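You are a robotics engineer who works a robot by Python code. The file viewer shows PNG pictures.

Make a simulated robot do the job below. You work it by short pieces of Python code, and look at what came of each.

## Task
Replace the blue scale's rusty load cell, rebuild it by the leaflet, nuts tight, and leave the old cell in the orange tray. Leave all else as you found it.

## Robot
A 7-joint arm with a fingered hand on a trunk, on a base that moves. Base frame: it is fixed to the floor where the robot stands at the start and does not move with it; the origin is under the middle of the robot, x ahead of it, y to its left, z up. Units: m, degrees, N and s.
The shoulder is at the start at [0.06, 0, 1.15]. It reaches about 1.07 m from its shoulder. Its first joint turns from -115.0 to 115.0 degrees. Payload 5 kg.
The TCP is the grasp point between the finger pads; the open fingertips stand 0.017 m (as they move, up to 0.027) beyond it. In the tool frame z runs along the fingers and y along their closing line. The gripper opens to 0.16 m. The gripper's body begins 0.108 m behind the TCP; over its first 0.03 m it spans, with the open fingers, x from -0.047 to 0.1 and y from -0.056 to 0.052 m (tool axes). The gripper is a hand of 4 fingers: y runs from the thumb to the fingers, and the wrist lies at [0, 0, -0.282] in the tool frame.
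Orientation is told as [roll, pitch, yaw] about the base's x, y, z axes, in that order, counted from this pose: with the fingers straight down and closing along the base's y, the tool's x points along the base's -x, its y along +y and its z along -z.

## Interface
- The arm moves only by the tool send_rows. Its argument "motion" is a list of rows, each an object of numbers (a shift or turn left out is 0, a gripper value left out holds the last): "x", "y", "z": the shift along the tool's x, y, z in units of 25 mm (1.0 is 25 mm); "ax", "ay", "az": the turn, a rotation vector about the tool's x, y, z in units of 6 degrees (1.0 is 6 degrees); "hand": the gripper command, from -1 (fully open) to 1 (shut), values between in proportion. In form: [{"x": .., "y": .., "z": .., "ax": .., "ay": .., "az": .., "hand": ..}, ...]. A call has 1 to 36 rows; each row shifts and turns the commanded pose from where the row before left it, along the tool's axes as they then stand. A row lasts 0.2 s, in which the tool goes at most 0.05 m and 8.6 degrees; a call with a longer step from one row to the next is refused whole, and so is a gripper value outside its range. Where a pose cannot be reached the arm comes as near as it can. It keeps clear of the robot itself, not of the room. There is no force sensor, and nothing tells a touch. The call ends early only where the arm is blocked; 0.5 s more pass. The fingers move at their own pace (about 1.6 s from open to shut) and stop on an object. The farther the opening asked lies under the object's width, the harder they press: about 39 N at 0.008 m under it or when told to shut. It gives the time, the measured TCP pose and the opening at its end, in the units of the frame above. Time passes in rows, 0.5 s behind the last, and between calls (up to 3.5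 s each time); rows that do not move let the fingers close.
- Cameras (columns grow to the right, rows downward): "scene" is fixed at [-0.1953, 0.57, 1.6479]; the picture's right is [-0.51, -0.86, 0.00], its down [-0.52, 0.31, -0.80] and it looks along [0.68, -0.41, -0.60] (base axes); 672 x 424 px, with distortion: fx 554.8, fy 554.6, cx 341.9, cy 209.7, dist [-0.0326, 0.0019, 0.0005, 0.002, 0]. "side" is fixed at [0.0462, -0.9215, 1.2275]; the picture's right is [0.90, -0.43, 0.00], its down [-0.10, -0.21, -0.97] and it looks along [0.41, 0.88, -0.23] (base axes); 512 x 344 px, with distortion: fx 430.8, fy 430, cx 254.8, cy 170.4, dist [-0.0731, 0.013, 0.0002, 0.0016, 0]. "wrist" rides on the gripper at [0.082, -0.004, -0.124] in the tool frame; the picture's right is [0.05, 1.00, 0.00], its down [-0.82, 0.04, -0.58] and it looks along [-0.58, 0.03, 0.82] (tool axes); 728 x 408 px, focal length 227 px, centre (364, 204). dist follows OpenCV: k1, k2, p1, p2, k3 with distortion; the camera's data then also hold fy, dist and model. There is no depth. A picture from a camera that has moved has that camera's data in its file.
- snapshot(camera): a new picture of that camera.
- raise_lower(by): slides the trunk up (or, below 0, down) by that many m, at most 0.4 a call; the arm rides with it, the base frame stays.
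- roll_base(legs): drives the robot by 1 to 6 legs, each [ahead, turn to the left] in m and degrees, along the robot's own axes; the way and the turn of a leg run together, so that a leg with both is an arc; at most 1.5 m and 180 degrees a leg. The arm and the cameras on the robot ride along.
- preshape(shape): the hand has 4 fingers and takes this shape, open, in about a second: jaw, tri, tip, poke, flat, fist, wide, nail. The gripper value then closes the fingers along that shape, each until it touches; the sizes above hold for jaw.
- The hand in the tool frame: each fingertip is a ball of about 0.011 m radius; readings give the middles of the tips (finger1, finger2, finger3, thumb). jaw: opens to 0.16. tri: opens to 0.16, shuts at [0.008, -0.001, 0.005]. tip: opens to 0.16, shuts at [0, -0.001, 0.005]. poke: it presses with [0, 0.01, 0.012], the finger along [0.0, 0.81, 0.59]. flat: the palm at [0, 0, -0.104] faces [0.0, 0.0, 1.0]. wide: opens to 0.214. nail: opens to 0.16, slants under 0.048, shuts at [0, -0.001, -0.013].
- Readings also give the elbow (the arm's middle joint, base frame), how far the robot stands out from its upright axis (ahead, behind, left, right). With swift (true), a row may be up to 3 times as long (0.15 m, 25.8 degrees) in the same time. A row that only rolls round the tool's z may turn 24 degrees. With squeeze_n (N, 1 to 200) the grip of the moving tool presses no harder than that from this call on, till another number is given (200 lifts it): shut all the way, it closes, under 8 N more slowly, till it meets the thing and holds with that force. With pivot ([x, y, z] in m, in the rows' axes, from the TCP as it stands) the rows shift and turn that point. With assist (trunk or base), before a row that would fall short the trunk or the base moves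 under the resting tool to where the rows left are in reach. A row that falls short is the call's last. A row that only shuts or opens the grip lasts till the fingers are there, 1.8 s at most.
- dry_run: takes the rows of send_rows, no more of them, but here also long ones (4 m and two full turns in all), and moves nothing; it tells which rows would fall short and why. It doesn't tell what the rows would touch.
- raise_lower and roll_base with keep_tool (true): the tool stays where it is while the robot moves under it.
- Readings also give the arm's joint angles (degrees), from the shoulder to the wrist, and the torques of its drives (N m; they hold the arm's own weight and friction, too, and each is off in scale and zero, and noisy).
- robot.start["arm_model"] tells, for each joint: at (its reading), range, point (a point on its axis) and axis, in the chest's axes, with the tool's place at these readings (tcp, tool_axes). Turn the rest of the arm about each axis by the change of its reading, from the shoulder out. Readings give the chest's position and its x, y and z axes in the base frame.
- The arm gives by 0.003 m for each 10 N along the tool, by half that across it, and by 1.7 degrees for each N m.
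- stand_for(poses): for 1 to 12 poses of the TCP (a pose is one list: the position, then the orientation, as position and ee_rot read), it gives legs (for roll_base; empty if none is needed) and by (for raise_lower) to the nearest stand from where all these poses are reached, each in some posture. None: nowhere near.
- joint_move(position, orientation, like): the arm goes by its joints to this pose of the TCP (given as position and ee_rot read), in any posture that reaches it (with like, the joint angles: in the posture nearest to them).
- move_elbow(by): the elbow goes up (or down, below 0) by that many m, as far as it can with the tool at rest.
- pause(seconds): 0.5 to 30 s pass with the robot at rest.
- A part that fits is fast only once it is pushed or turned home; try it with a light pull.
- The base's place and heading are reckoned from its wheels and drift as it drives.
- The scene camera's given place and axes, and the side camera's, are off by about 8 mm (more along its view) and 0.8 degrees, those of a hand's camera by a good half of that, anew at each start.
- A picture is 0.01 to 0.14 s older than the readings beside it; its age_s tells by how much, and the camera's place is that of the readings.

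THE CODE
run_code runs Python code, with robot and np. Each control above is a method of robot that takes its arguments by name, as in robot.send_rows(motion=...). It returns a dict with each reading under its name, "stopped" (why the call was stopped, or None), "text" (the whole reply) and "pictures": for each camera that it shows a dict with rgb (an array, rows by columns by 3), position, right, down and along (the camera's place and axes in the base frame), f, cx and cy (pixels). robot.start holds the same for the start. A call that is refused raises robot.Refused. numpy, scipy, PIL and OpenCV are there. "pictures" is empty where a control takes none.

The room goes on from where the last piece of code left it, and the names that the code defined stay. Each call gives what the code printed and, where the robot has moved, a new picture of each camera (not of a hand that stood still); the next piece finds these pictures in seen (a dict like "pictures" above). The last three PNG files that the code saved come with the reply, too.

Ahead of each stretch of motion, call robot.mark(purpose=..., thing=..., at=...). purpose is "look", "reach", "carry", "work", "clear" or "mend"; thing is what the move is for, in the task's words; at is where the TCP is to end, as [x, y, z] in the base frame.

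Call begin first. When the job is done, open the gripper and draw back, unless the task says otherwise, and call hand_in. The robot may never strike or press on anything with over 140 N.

Request:
begin()

```text
The code runs in /workdir/runs/start0.
clock: 0.0
position: [0.0787, -0.4719, 1.1013]
ee_rot: [0.0, 0.0, 0.0]
gripper_width: 0.16
shape: jaw
fingertips: [[0.0301, 0.0899, 0.0072], [-0.0002, 0.09, 0.0063], [-0.0296, 0.0893, 0.0064], [0.0002, -0.0914, 0.0049]]
joint angles: [39.0, 15.4, -56.0, 107.2, -7.4, 76.3, 148.4]
joint torques: [1.16, -11.15, -4.55, -7.99, -0.05, -0.05, -0.05]
elbow: [0.1363, -0.1011, 1.518]
trunk travel left (down, up): [-0.759, 0.231]
robot x, y, heading: [0.0043, -0.0, -0.1]
stands out: [0.302, 0.302, 0.345, 0.579]
chest position: [0.0002, -0.0002, 1.1502]
chest axes: [[1.0, 0.0, 0.0], [0.0, 1.0, 0.0001], [0.0, -0.0001, 1.0]]
at 0 s; pictures: scene, wrist, side
```

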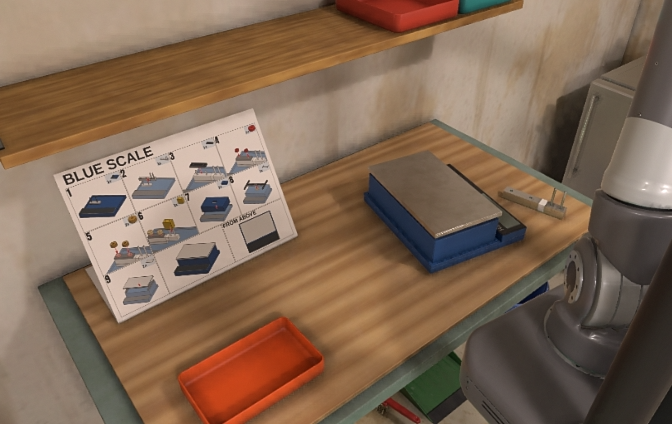

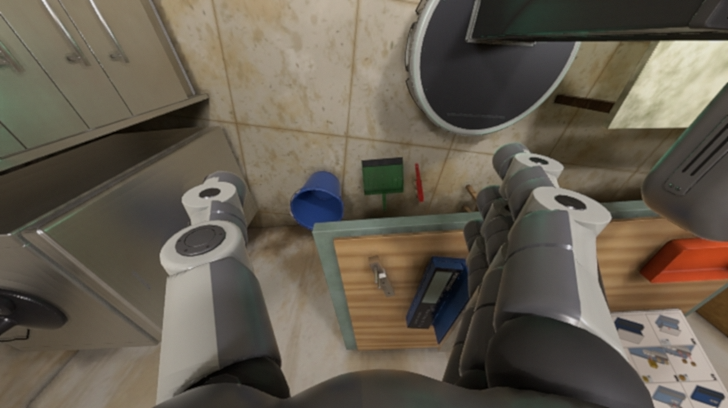

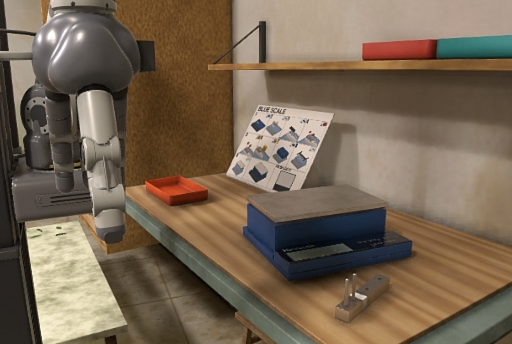

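```python
from PIL import Image
import cv2, json
P=robot.start['pictures']
for k,v in P.items():
    print(k,{a:b for a,b in v.items() if a!='rgb'})
print({k:v for k,v in robot.start.items() if k not in('pictures',)})
def crop(img,box,s,name):
    im=Image.fromarray(np.asarray(img)).crop(box)
    im=im.resize((int(im.width*s),int(im.height*s)),Image.LANCZOS); im.save(name)
crop(P['scene']['rgb'],(45,100,310,330),5,'a.png')
crop(P['scene']['rgb'],(350,130,590,290),5,'b.png')
crop(P['side']['rgb'],(220,90,430,330),5,'c.png')
```

```text
scene {'position': array([-0.1953,  0.57  ,  1.6479]), 'right': array([-0.5117, -0.8592,  0.    ]), 'down': array([-0.5191,  0.3091, -0.7969]), 'along': array([ 0.6847, -0.4077, -0.6042]), 'f': 554.8, 'cx': 341.9, 'cy': 209.7, 'fy': 554.6, 'dist': array([-0.0326,  0.0019,  0.0005,  0.002 ,  0.    ]), 'model': 'radial', 'age_s': 0.098}
wrist {'position': array([-1.200e-03, -4.751e-01,  1.225e+00]), 'right': array([-5.220e-02,  9.987e-01,  3.000e-04]), 'down': array([0.8165, 0.0425, 0.5758]), 'along': array([ 0.575 ,  0.0303, -0.8176]), 'f': 226.7, 'cx': 364.0, 'cy': 204.0, 'age_s': 0.025}
side {'position': array([ 0.0462, -0.9215,  1.2275]), 'right': array([ 0.9047, -0.426 ,  0.    ]), 'down': array([-0.0986, -0.2093, -0.9729]), 'along': array([ 0.4144,  0.8802, -0.2314]), 'f': 430.8, 'cx': 254.8, 'cy': 170.4, 'fy': 430.0, 'dist': array([-0.0731,  0.013 ,  0.0002,  0.0016,  0.    ]), 'model': 'radial', 'age_s': 0.084}
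{'stopped': None, 'text': 'clock: 0.0\nposition: [0.0787, -0.4719, 1.1013]\nee_rot: [0.0, 0.0, 0.0]\ngripper_width: 0.16\nshape: jaw\nfingertips: [[0.0301, 0.0899, 0.0072], [-0.0002, 0.09, 0.0063], [-0.0296, 0.0893, 0.0064], [0.0002, -0.0914, 0.0049]]\njoint angles: [39.0, 15.4, -56.0, 107.2, -7.4, 76.3, 148.4]\njoint torques: [1.16, -11.15, -4.55, -7.99, -0.05, -0.05, -0.05]\nelbow: [0.1363, -0.1011, 1.518]\ntrunk travel left (down, up): [-0.759, 0.231]\nrobot x, y, heading: [0.0043, -0.0, -0.1]\nstands out: [0.302, 0.302, 0.345, 0.579]\nchest position: [0.0002, -0.0002, 1.1502]\nchest axes: [[1.0, 0.0, 0.0], [0.0, 1.0, 0.0001], [0.0, -0.0001, 1.0]]', 'clock': 0.0, 'position': [0.0787, -0.4719, 1.1013], 'ee_rot': [0.0, 0.0, 0.0], 'gripper_width': 0.16, 'shape': 'jaw', 'fingertips': [[0.0301, 0.0899, 0.0072], [-0.0002, 0.09, 0.0063], [-0.0296, 0.0893, 0.0064], [0.0002, -0.0914, 0.0049]], 'joint angles': [39.0, 15.4, -56.0, 107.2, -7.4, 76.3, 148.4], 'joint torques': [1.16, -11.15, -4.55, -7.99, -0.05, -0.05, -0.05], 'elbow': [0.1363, -0.1011, 1.518], 'trunk travel left (down, up)': [-0.759, 0.231], 'robot x, y, heading': [0.0043, -0.0, -0.1], 'stands out': [0.302, 0.302, 0.345, 0.579], 'chest position': [0.0002, -0.0002, 1.1502], 'chest axes': [[1.0, 0.0, 0.0], [0.0, 1.0, 0.0001], [0.0, -0.0001, 1.0]], 'arm_model': {'at': [38.97, 15.4, -56.0, 107.25, -7.37, 76.32, 148.43], 'range': [[-112.0, 112.0], [-18.0, 155.0], [-147.0, 147.0], [2.0, 147.0], [-164.0, 164.0], [-164.0, 164.0], [-172.0, 172.0]], 'point': [[0.06, 0.0001, -0.0999], [0.06, 0.0001, 0.0001], [0.0839, -0.0193, 0.112], [0.1358, -0.1034, 0.3672], [0.1224, -0.2331, 0.3481], [0.08, -0.471, 0.2338], [0.08, -0.471, 0.1638]], 'axis': [[0.0, -0.0001, -1.0], [0.6288, 0.7775, -0.0001], [0.2064, -0.1669, 0.9641], [0.9731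, -0.0679, -0.2201], [-0.1588, -0.8899, -0.4275], [0.7378, -0.4534, -0.5002], [0.0, 0.0, -1.0]], 'slides': [False, False, False, False, False, False, False], 'tcp': [0.08, -0.471, -0.0479], 'tool_axes': [[-1.0, -0.0001, 0.0], [-0.0001, 1.0, 0.0], [0.0, 0.0, -1.0]]}}
at 0 s; pictures: a.png, b.png, c.png
```

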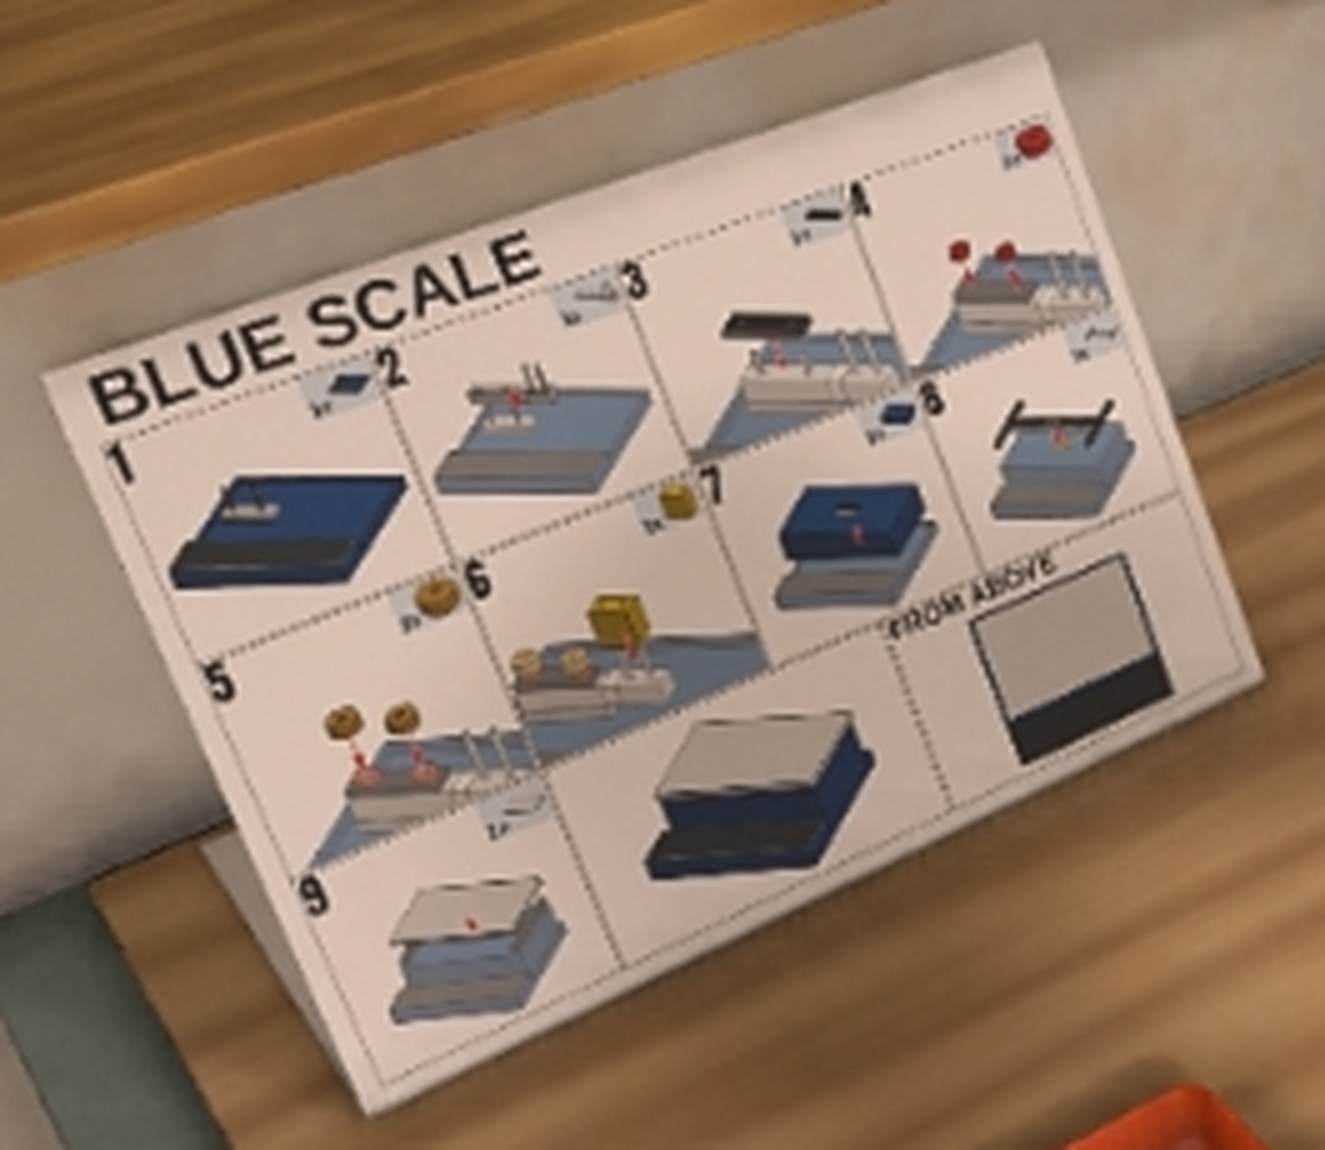

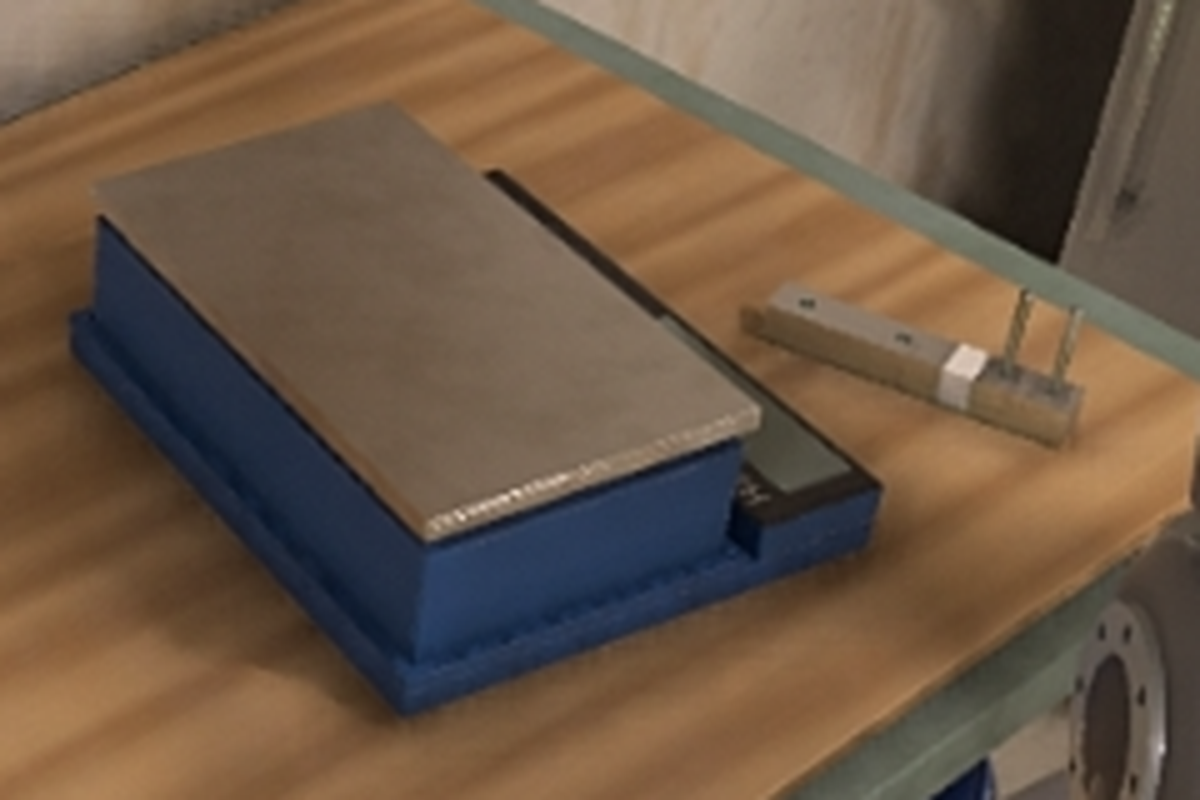

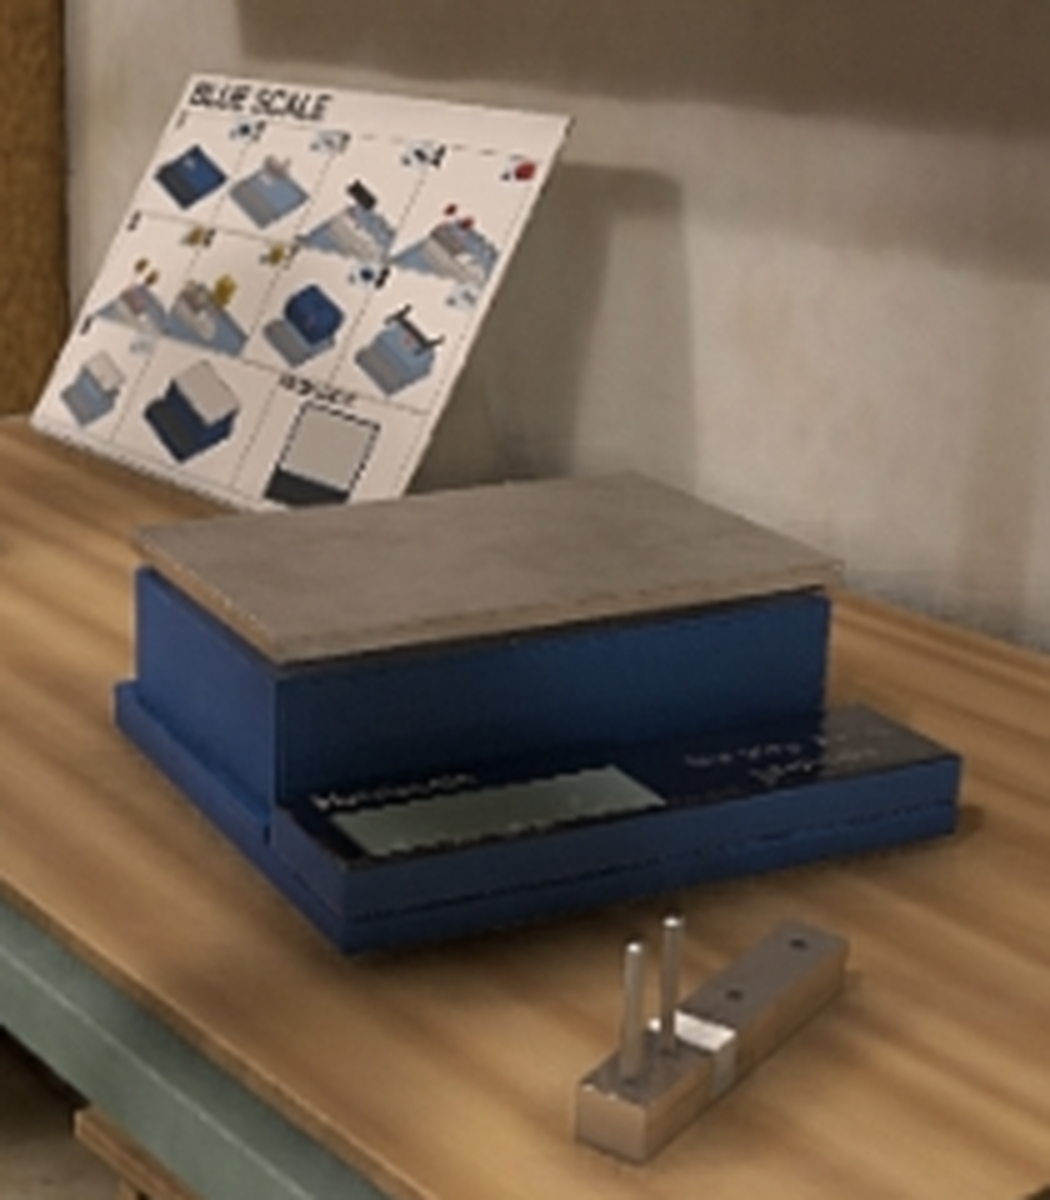

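```python
from scipy.spatial.transform import Rotation as Rot
np.set_printoptions(precision=4,suppress=True,linewidth=150)
def camR(c): 
    R=np.array([c['right'],c['down'],c['along']],float)
    u,s,vt=np.linalg.svd(R); return u@vt
def camK(c): return np.array([[c['f'],0,c['cx']],[0,c.get('fy',c['f']),c['cy']],[0,0,1.]])
def camD(c): return np.array(c.get('dist',np.zeros(5)),float)
def ray(c,uv):
    p=cv2.undistortPoints(np.array([[uv]],float),camK(c),camD(c))[0,0]
    d=camR(c).T@np.array([p[0],p[1],1.]); return np.array(c['position'],float),d/np.linalg.norm(d)
def proj(c,X):
    X=np.atleast_2d(np.array(X,float)); Xc=(X-np.array(c['position']))@camR(c).T
    return cv2.projectPoints(Xc,np.zeros(3),np.zeros(3),camK(c),camD(c))[0][:,0]
def onz(c,uv,z):
    o,d=ray(c,uv); return o+d*(z-o[2])/d[2]
def tri(obs):
    A=np.zeros((3,3));b=np.zeros(3);rs=[]
    for c,uv in obs:
        o,d=ray(c,uv);M=np.eye(3)-np.outer(d,d);A+=M;b+=M@o;rs.append((o,M))
    X=np.linalg.solve(A,b); return X,[round(float(np.linalg.norm(M@(X-o))),4) for o,M in rs]
S0=P['scene'];D0=P['side'];W0=P['wrist']
sb=lambda x,y:(350+x/5-.5,130+y/5-.5)
sc=lambda x,y:(220+x/5-.5,90+y/5-.5)
pairs={'pan -x+y':(sb(425,522),sc(133,530)),'pan -x-y':(sb(760,408),sc(283,648)),'pan+x-y':(sb(388,100),sc(843,563)),'pan+x+y':(sb(92,187),sc(632,472)),
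'base top -x-y':(sb(882,487),sc(345,872)),'base bot -x-y':(sb(873,540),sc(348,955)),'base bot-x+y':(sb(405,716),sc(116,725)),'base top+x-y':(sb(497,169),sc(962,757)),
'pinA':(sb(1077,310),sc(634,945)),'pinB':(sb(1026,291),sc(673,920)),'holeA':(sb(903,338),sc(735,995)),'holeB':(sb(808,302),sc(797,944))}
for k,(a,b) in pairs.items(): print(k,*tri([(S0,a),(D0,b)]))
# rectify leaflet
src=np.float32([[45+43/5,100+375/5],[45+1040/5,100+42/5],[45+1263/5,100+680/5],[45+370/5,100+1112/5]])-.5
H=cv2.getPerspectiveTransform(src,np.float32([[0,0],[1500,0],[1500,1060],[0,1060]]))
Image.fromarray(cv2.warpPerspective(S0['rgb'],H,(1500,1060),flags=cv2.INTER_CUBIC)).save('a.png')
crop(W0['rgb'],(300,200,728,408),3.5,'b.png')
```

```text
pan -x+y [ 0.4454 -0.0284  0.9352] [0.0019, 0.0019]
pan -x-y [ 0.4344 -0.1999  0.9335] [0.0016, 0.0016]
pan+x-y [ 0.7117 -0.2156  0.9365] [0.0022, 0.0022]
pan+x+y [ 0.7206 -0.0471  0.9364] [0.0018, 0.0018]
base top -x-y [ 0.4209 -0.2752  0.8699] [0.0005, 0.0005]
base bot -x-y [ 0.421  -0.2788  0.8372] [0.0007, 0.0007]
base bot-x+y [ 0.4377 -0.0245  0.8363] [0.002, 0.002]
base top+x-y [ 0.7124 -0.2949  0.8712] [0.0012, 0.0012]
pinA [ 0.4451 -0.4179  0.9008] [0.0002, 0.0002]
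pinB [ 0.4678 -0.4089  0.9008] [0.0006, 0.0006]
holeA [ 0.5137 -0.3891  0.8524] [0.0004, 0.0004]
holeB [ 0.5588 -0.3696  0.8532] [0.0009, 0.0009]
at 0 s; pictures: a.png, b.png
```

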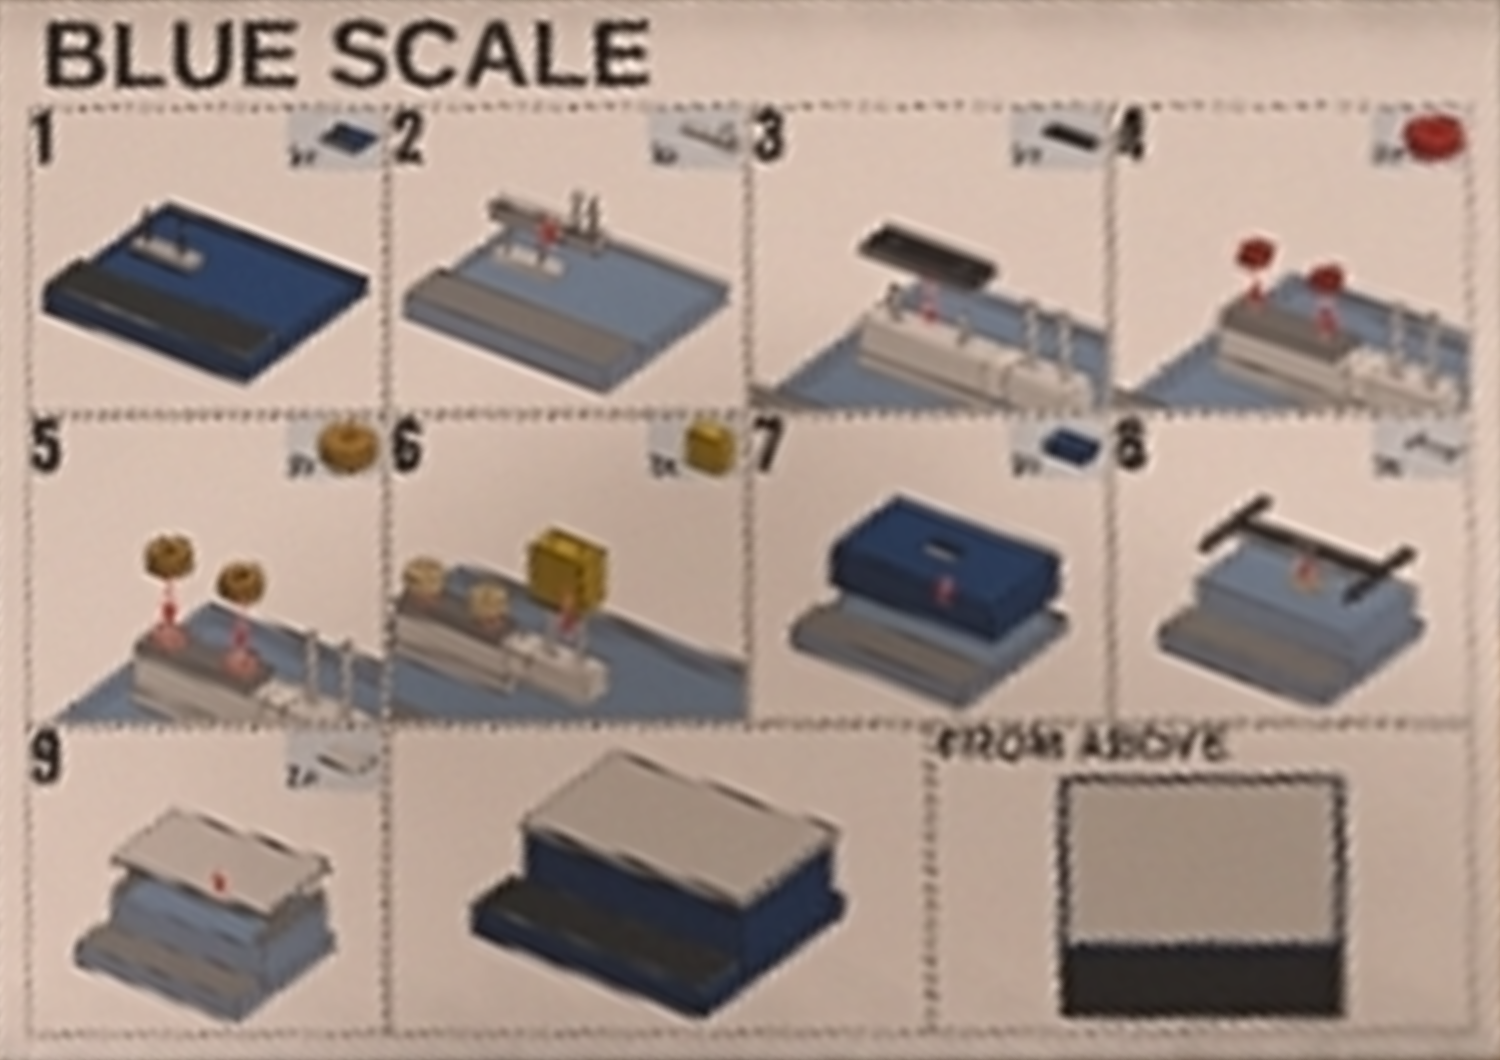

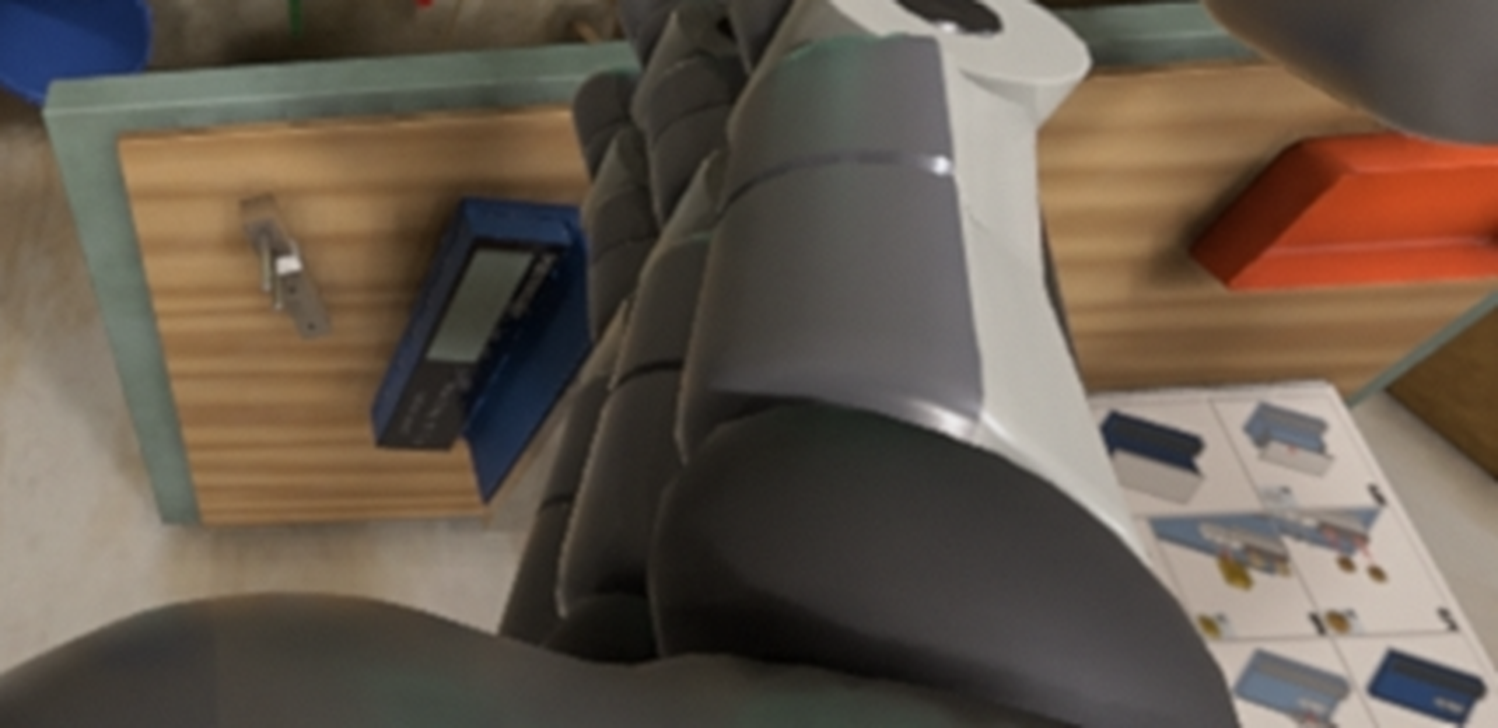

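```python
def ortho(c,z,xr,yr,res=0.001,grid=0.05,name=None):
    # picture: up = +x, left = +y
    xs=np.arange(xr[1],xr[0],-res);ys=np.arange(yr[1],yr[0],-res)
    X,Y=np.meshgrid(xs,ys,indexing='ij');Pw=np.stack([X,Y,np.full_like(X,z)],-1).reshape(-1,3)
    Xc=(Pw-np.array(c['position']))@camR(c).T
    x=Xc[:,0]/Xc[:,2];y=Xc[:,1]/Xc[:,2];k=camD(c);r2=x*x+y*y;f=1+k[0]*r2+k[1]*r2**2
    xd=x*f+2*k[2]*x*y+k[3]*(r2+2*x*x);yd=y*f+k[2]*(r2+2*y*y)+2*k[3]*x*y
    K=camK(c);u=(K[0,0]*xd+K[0,2]).reshape(X.shape).astype('f');v=(K[1,1]*yd+K[1,2]).reshape(X.shape).astype('f')
    u[(Xc[:,2]<0).reshape(X.shape)]=-1
    im=cv2.remap(np.ascontiguousarray(c['rgb']),u,v,cv2.INTER_CUBIC)
    if grid:
        ov=im.copy()
        for gx in np.arange(np.ceil(xr[0]/grid)*grid,xr[1],grid):
            r=int(round((xr[1]-gx)/res));cv2.line(ov,(0,r),(im.shape[1],r),(0,255,255),1);cv2.putText(im,'%.3f'%gx,(2,r-2),0,.4,(255,255,255),1);cv2.putText(ov,'%.3f'%gx,(2,r-2),0,.4,(255,255,255),1)
        for gy in np.arange(np.ceil(yr[0]/grid)*grid,yr[1],grid):
            r=int(round((yr[1]-gy)/res));cv2.line(ov,(r,0),(r,im.shape[0]),(0,255,255),1);cv2.putText(im,'%.3f'%gy,(r+2,12),0,.4,(255,255,255),1);cv2.putText(ov,'%.3f'%gy,(r+2,12),0,.4,(255,255,255),1)
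        im=cv2.addWeighted(im,.75,ov,.25,0)
    if name: Image.fromarray(im).save(name)
    return im
ortho(S0,.832,(.25,1.05),(-.65,.75),grid=.1,name='a.png')
ortho(D0,.832,(.25,1.05),(-.65,.75),grid=.1,name='b.png')
# shelf
for a,b in [((0,163),(208,66))]: print(tri([(S0,a),(D0,b)]))
for n,uv in dict(leafBL=(119,322),leafBR=(298,236)).items(): print(n,onz(S0,uv,.832))
print('leaf TL',tri([(S0,(53.6,175)),(D0,(258,105))]),'TR',tri([(S0,(253,108)),(D0,(334.5,113))]))
print('redbox',tri([(S0,(398,31)),(D0,(363,58))]))
crop(S0['rgb'],(0,0,672,424),2,'c.png')
```

```text
(array([0.5936, 0.6491, 1.2409]), [0.0039, 0.0039])
leafBL [0.6413 0.5739 0.832 ]
leafBR [0.6951 0.1569 0.832 ]
leaf TL (array([0.7778, 0.5955, 1.0944]), [0.0067, 0.0067]) TR (array([0.8382, 0.1789, 1.0961]), [0.0031, 0.0031])
redbox (array([ 0.7099, -0.1022,  1.2543]), [0.0019, 0.0019])
at 0 s; pictures: a.png, b.png, c.png
```

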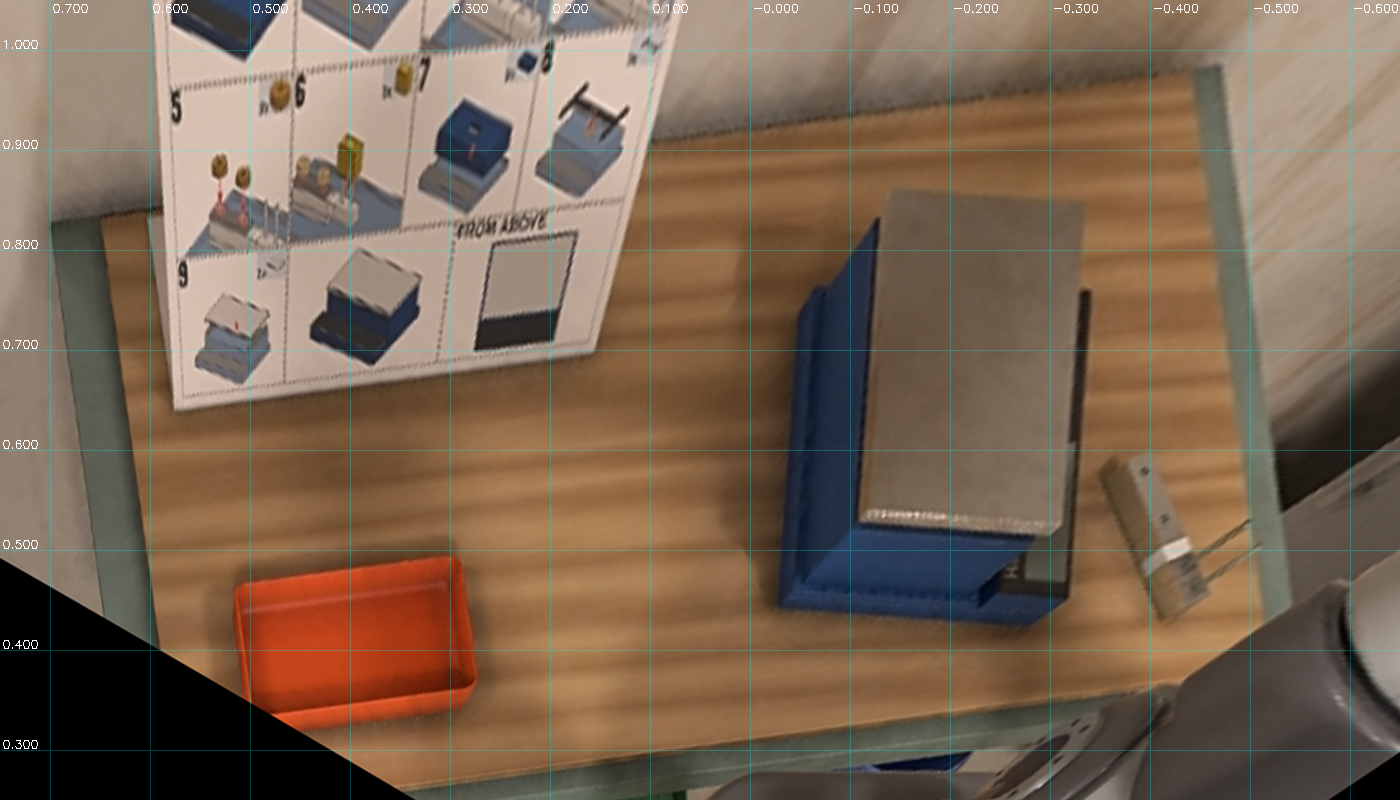

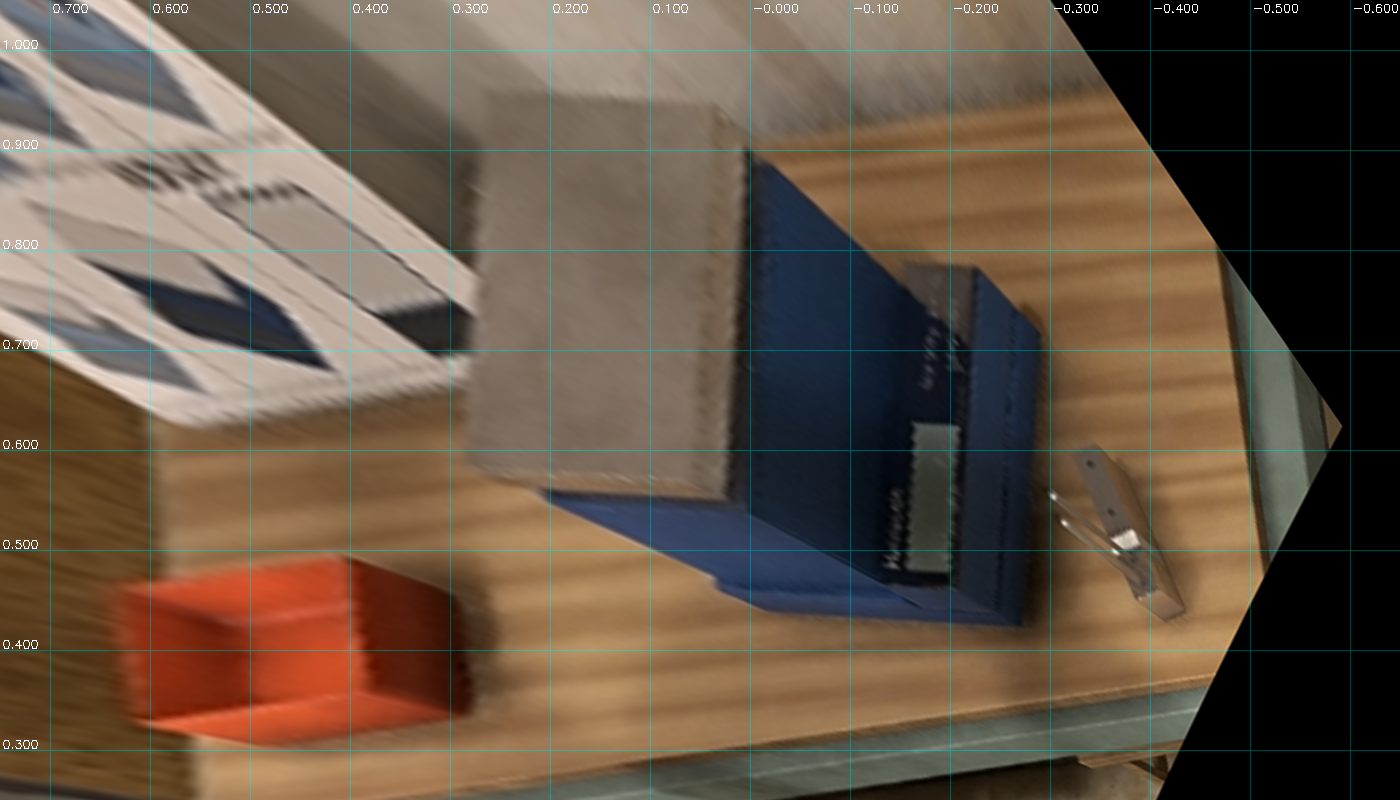

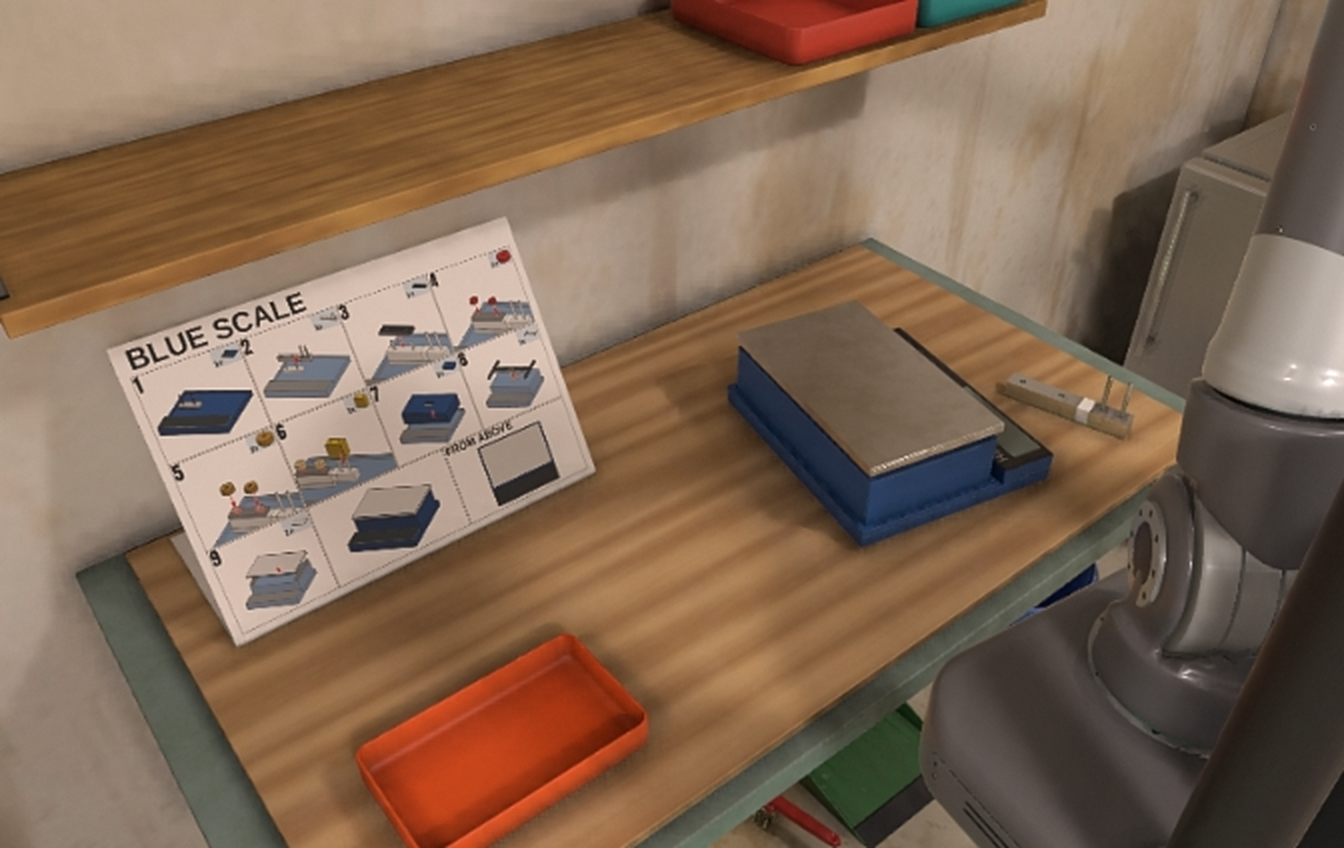

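```python
def plane(c,a,b):
    o,d1=ray(c,a);o,d2=ray(c,b);n=np.cross(d1,d2);return o,n/np.linalg.norm(n)
o2,n2=plane(D0,(208,69.5),(511,70))
for uv in [(4,168),(250,92),(400,46),(522,8)]:
    o,d=ray(S0,uv);print(o+d*((o2-o)@n2)/(d@n2), onz(S0,uv,1.23))
R0=np.diag([-1.,1,-1])
def Rof(rpy): return Rot.from_euler('xyz',rpy,degrees=True).as_matrix()@R0
def rpyof(R): return Rot.from_matrix(R@R0.T).as_euler('xyz',degrees=True)
def Ryaw(y): return Rof([0,0,y])
class St: pass
st=St(); st.p=np.array(robot.start['position']); st.R=Rof(robot.start['ee_rot']); st.last=robot.start; st.hand=-1
LOG=[]
def rows_from(poses,hands=None,p=None,R=None):
    p=st.p.copy() if p is None else p;R=st.R.copy() if R is None else R;rows=[]
    for i,(q,Q) in enumerate(poses):
        d=R.T@(q-p)/.025;w=np.degrees(Rot.from_matrix(R.T@Q).as_rotvec())/6
        r=dict(x=float(d[0]),y=float(d[1]),z=float(d[2]),ax=float(w[0]),ay=float(w[1]),az=float(w[2]))
        r={k:(0.0 if abs(v)<1e-7 else v) for k,v in r.items()}
        if hands is not None and hands[i] is not None: r['hand']=float(np.clip(hands[i],-1,1))
        rows.append(r);p,R=q,Q
    return rows
def path(wps,v=0.04,w=7.0,blend=0.03,acc=0.012,vend=None):
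    """wps: list of (p,R[,vmax]); smooth corners, ease in/out. returns per-row poses"""
    pts=[(st.p.copy(),st.R.copy(),v)]+[(np.array(a[0],float),a[1],a[2] if len(a)>2 else v) for a in wps]
    Ps=[];Ws=[];Vs=[];Rb=st.R.copy()
    # dense samples
    segs=[]
    for (a,A,_),(b,B,vb) in zip(pts[:-1],pts[1:]):
        rv=Rot.from_matrix(A.T@B).as_rotvec();L=max(np.linalg.norm(b-a),np.degrees(np.linalg.norm(rv))/w*v,1e-6);segs.append((a,A,b,rv,L,vb))
    cum=np.r_[0,np.cumsum([s[4] for s in segs])]
    def at(s):
        i=min(max(np.searchsorted(cum,s,side='right')-1,0),len(segs)-1);a,A,b,rv,L,vb=segs[i];t=(s-cum[i])/L
        return a+(b-a)*t,A@Rot.from_rotvec(rv*t).as_matrix(),vb
    def pos(s):
        p,R,vb=at(s)
        for i in range(1,len(segs)):
            r=min(blend,segs[i-1][4]*.45,segs[i][4]*.45)
            if r>0 and abs(s-cum[i])<r:
                t=(s-cum[i]+r)/(2*r);p=(1-t)**2*at(cum[i]-r)[0]+2*t*(1-t)*segs[i][0]+t*t*at(cum[i]+r)[0]
        return p,R
    N=max(int(cum[-1]/0.0005),20);ss=np.linspace(0,cum[-1],N+1);ds=ss[1]
    vm=np.array([at(s)[2] for s in ss]);vm[0]=vm[-1]=min(0.003,vm[0],vm[-1])
    for i in range(1,N+1): vm[i]=min(vm[i],np.sqrt(vm[i-1]**2+2*acc*ds))
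    for i in range(N-1,-1,-1): vm[i]=min(vm[i],np.sqrt(vm[i+1]**2+2*acc*ds))
    T=np.r_[0,np.cumsum(ds/((vm[1:]+vm[:-1])/2))];n=max(int(np.ceil(T[-1])),1)
    return [pos(min(np.interp(T[-1]*k/n,T,ss),cum[-1])) for k in range(1,n+1)]
def show(r):
    print('t',r.get('clock'),'pos',r['position'],'rot',r['ee_rot'],'w',r['gripper_width'],'stopped',r['stopped'])
    print('  err mm',(np.array(r['position'])-st.p)*1000,'q',r['joint angles'],'tq',r['joint torques'])
def send(poses,hands=None,quiet=False,**kw):
    for i in range(0,len(poses),36):
        ps=poses[i:i+36];hs=None if hands is None else hands[i:i+36]
        r=robot.send_rows(motion=rows_from(ps,hs),**kw)
        st.p,st.R=ps[-1][0].copy(),ps[-1][1].copy();st.last=r;LOG.append(r)
        if hs is not None:
            for h in hs:
                if h is not None: st.hand=h
        if r['stopped']:
            print(r['text']);st.p=np.array(r['position']);st.R=Rof(r['ee_rot']);raise RuntimeError('stopped: '+str(r['stopped']))
    if not quiet: show(r)
    return r
def go(wps,hand=None,hspan=(0,1),sq=None,quiet=False,**kw):
    ps=path(wps,**kw);hs=None
    if hand is not None:
        n=len(ps);hs=[st.hand+(hand-st.hand)*float(np.clip(((i+1)/n-hspan[0])/(hspan[1]-hspan[0]),0,1)) for i in range(n)]
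    return send(ps,hs,quiet=quiet,**({} if sq is None else dict(squeeze_n=sq)))
def dry(wps,**kw):
    ps=path(wps,**kw);k=max(1,int(np.ceil(len(ps)/36)));ps=ps[::-1][::k][::-1]
    r=robot.dry_run(motion=rows_from(ps));print(len(ps),r['text']);return r
dry([((0.45,-0.2,1.08),Ryaw(-3.5)),((0.578,-0.123,1.02),Ryaw(-3.5))])
```

```text
[0.616  0.6483 1.2246] [0.6057 0.6474 1.23  ]
[0.6591 0.2491 1.2262] [0.6515 0.252  1.23  ]
[ 0.7004 -0.1027  1.2276] [ 0.6954 -0.0989  1.23  ]
[ 0.7536 -0.5043  1.2293] [ 0.752  -0.5024  1.23  ]
19 every row is in reach
fingertips at the last pose, as now bent (base frame): [[0.555, -0.03, 1.014], [0.585, -0.032, 1.014], [0.614, -0.034, 1.014], [0.574, -0.214, 1.017]]
at 0 s; pictures: scene, wrist, side
```

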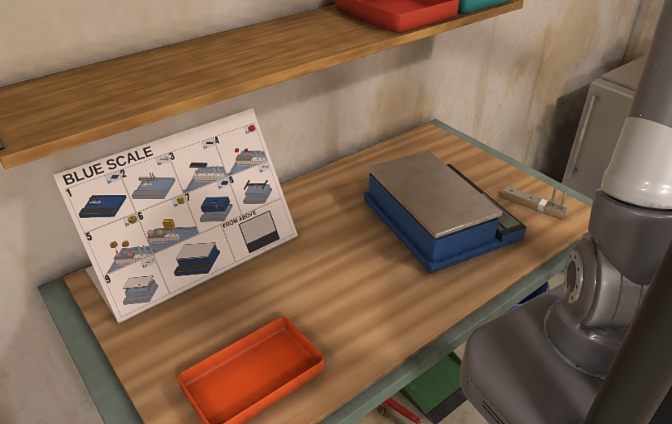

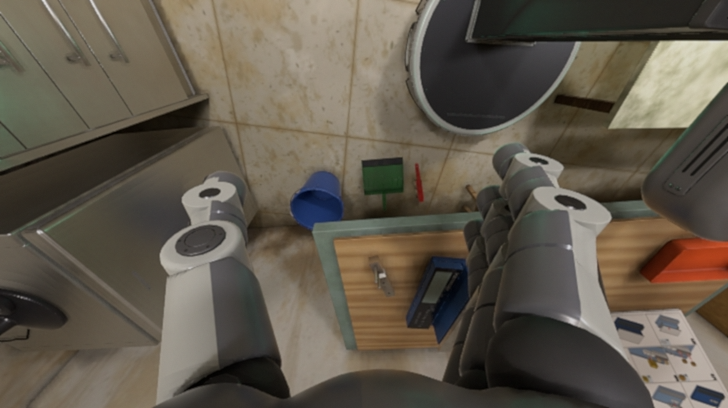

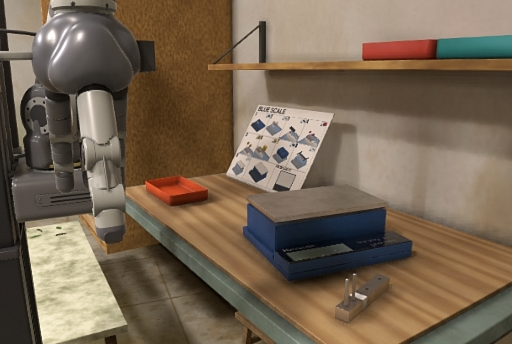

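```python
robot.mark(purpose='reach',thing='scale pan',at=[0.578,-0.123,0.935])
r=robot.preshape(shape='wide');print(r['text'])
V={}
def keep(name,r=None):
    r=r or st.last
    V[name]=dict(pics=r['pictures'],p=np.array(r['position']),R=Rof(r['ee_rot']),pc=st.p.copy(),Rc=st.R.copy(),tips=np.array(r['fingertips']),r=r)
r=go([((0.46,-0.21,1.06),Ryaw(-3.5))],v=0.045);keep('a1');print(r['pictures'].keys())
```

```text
clock: 0.9
position: [0.0787, -0.4719, 1.1013]
ee_rot: [0.0, 0.0, 0.0]
gripper_width: 0.2136
shape: wide
fingertips: [[0.0301, 0.1181, -0.0113], [0.0008, 0.1176, -0.011], [-0.0301, 0.1177, -0.0111], [-0.0004, -0.1177, -0.0152]]
joint angles: [39.0, 15.4, -56.0, 107.2, -7.4, 76.3, 148.4]
joint torques: [1.2, -11.53, -4.69, -7.36, -0.04, -0.11, -0.08]
elbow: [0.1363, -0.1011, 1.518]
trunk travel left (down, up): [-0.759, 0.231]
robot x, y, heading: [0.0043, -0.0, -0.1]
stands out: [0.302, 0.302, 0.345, 0.605]
chest position: [0.0002, -0.0002, 1.1502]
chest axes: [[1.0, 0.0, 0.0], [0.0, 1.0, 0.0001], [0.0, -0.0001, 1.0]]
t 4.8 pos [0.4608, -0.2072, 1.0614] rot [-0.4, 0.1, -3.5] w 0.2141 stopped None
  err mm [0.8 2.8 1.4] q [-36.0, 67.0, -103.6, 114.3, 26.8, 112.2, 155.2] tq [1.22, -16.11, -18.0, -3.1, 0.08, -0.16, -0.11]
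dict_keys([])
at 5 s; pictures: scene, wrist, side
```

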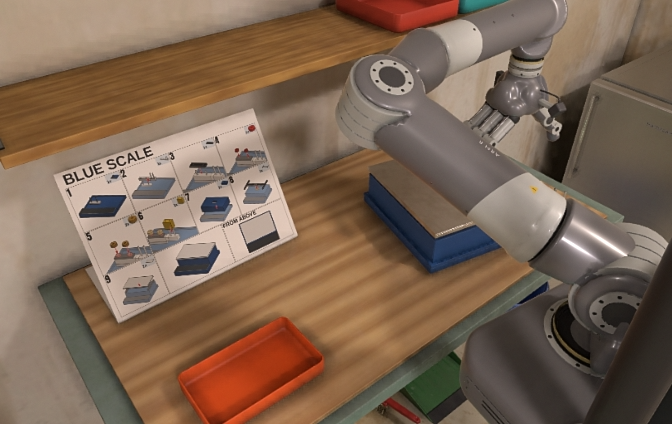

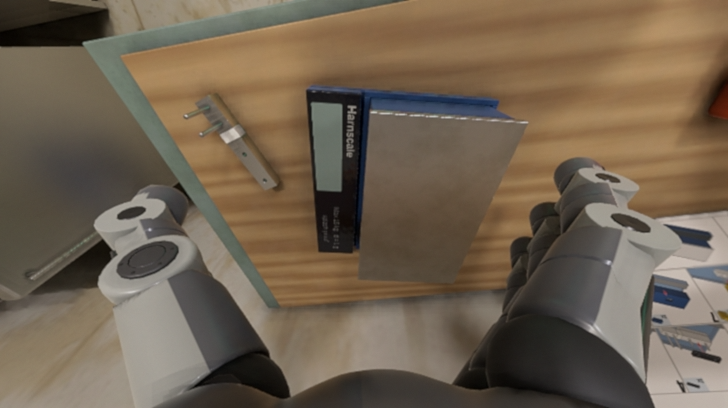

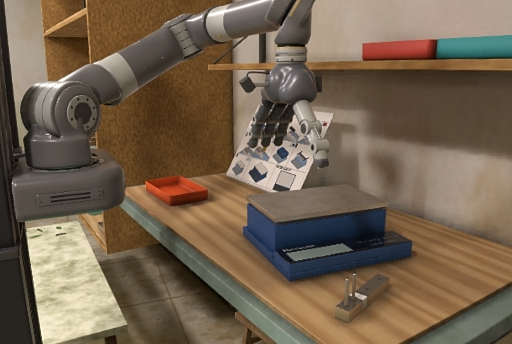

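```python
def snap(name,cams=('wrist','scene','side'),n=1):
    pics={}
    for c in cams:
        acc=[]
        for i in range(n):
            r=robot.snapshot(camera=c);pic=dict(r['pictures'][c]);acc.append(pic['rgb'].astype('f'))
        pic['rgb']=np.clip(np.mean(acc,0)+.5,0,255).astype('u1');pics[c]=pic
    rr=r if 'position' in r else st.last
    V[name]=dict(pics=pics,p=np.array(rr['position']),R=Rof(rr['ee_rot']),pc=st.p.copy(),Rc=st.R.copy(),tips=np.array(rr['fingertips']),r=rr)
    return r
r=snap('a1');print(r['text']);print(st.last['text'])
w=V['a1']['pics']['wrist'];print({a:b for a,b in w.items() if a!='rgb'})
print('cam in tool',V['a1']['R'].T@(w['position']-V['a1']['p']),camR(w)@V['a1']['R'])
def zoom(c,box,s,name,marks=None,step=10,gain=1.0):
    im=Image.fromarray(np.asarray(c['rgb'])).crop(box);im=np.array(im.resize((int(im.width*s),int(im.height*s)),Image.BICUBIC))
    if gain!=1: im=(255*(im/255.)**(1/gain)).astype('u1')
    T=lambda u,v:(int(round((u+.5-box[0])*s-.5)),int(round((v+.5-box[1])*s-.5)))
    for u in range(int(np.ceil(box[0]/step)*step),box[2],step):
        x=T(u,0)[0];cv2.line(im,(x,0),(x,6),(0,255,255),1)
        if u%(2*step)==0: cv2.putText(im,str(u),(x-12,18),0,.4,(0,255,255),1)
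    for v in range(int(np.ceil(box[1]/step)*step),box[3],step):
        y=T(0,v)[1];cv2.line(im,(0,y),(6,y),(0,255,255),1)
        if v%(2*step)==0: cv2.putText(im,str(v),(8,y+4),0,.4,(0,255,255),1)
    if marks is not None:
        for u,v in marks: cv2.drawMarker(im,T(u,v),(0,255,0),cv2.MARKER_CROSS,9,1)
    if name: Image.fromarray(im).save(name)
    return im
pts=np.array([tri([(S0,a),(D0,b)])[0] for a,b in pairs.values()])
zoom(w,(170,70,550,300),4,'a.png',proj(w,pts));
```

```text
taken
clock: 4.8
position: [0.4608, -0.2072, 1.0614]
ee_rot: [-0.4, 0.1, -3.5]
gripper_width: 0.2141
shape: wide
fingertips: [[0.0303, 0.1194, -0.0123], [0.0006, 0.1184, -0.0121], [-0.0302, 0.1196, -0.0117], [0.0003, -0.1191, -0.0164]]
joint angles: [-36.0, 67.0, -103.6, 114.3, 26.8, 112.2, 155.2]
joint torques: [1.22, -16.11, -18.0, -3.1, 0.08, -0.16, -0.11]
elbow: [0.3688, 0.1744, 1.3104]
joints allow a turn about the tool's z of: [60.0, -360.0]
trunk travel left (down, up): [-0.759, 0.231]
robot x, y, heading: [0.0043, -0.0, -0.1]
stands out: [0.526, 0.302, 0.345, 0.345]
chest position: [0.0009, -0.0005, 1.1495]
chest axes: [[1.0, 0.0, -0.0001], [0.0, 1.0, -0.0002], [0.0001, 0.0002, 1.0]]
{'position': array([ 0.379 , -0.2063,  1.1859]), 'right': array([ 0.0087,  1.    , -0.0048]), 'down': array([ 0.8183, -0.0044,  0.5749]), 'along': array([ 0.5749, -0.009 , -0.8182]), 'f': 226.7, 'cx': 364.0, 'cy': 204.0, 'age_s': 0.018}
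cam in tool [ 0.0819 -0.005  -0.1243] [[ 0.0523  0.9986 -0.0021]
 [-0.8159  0.0416 -0.5766]
 [-0.5758  0.0319  0.817 ]]
at 5 s; pictures: a.png
```

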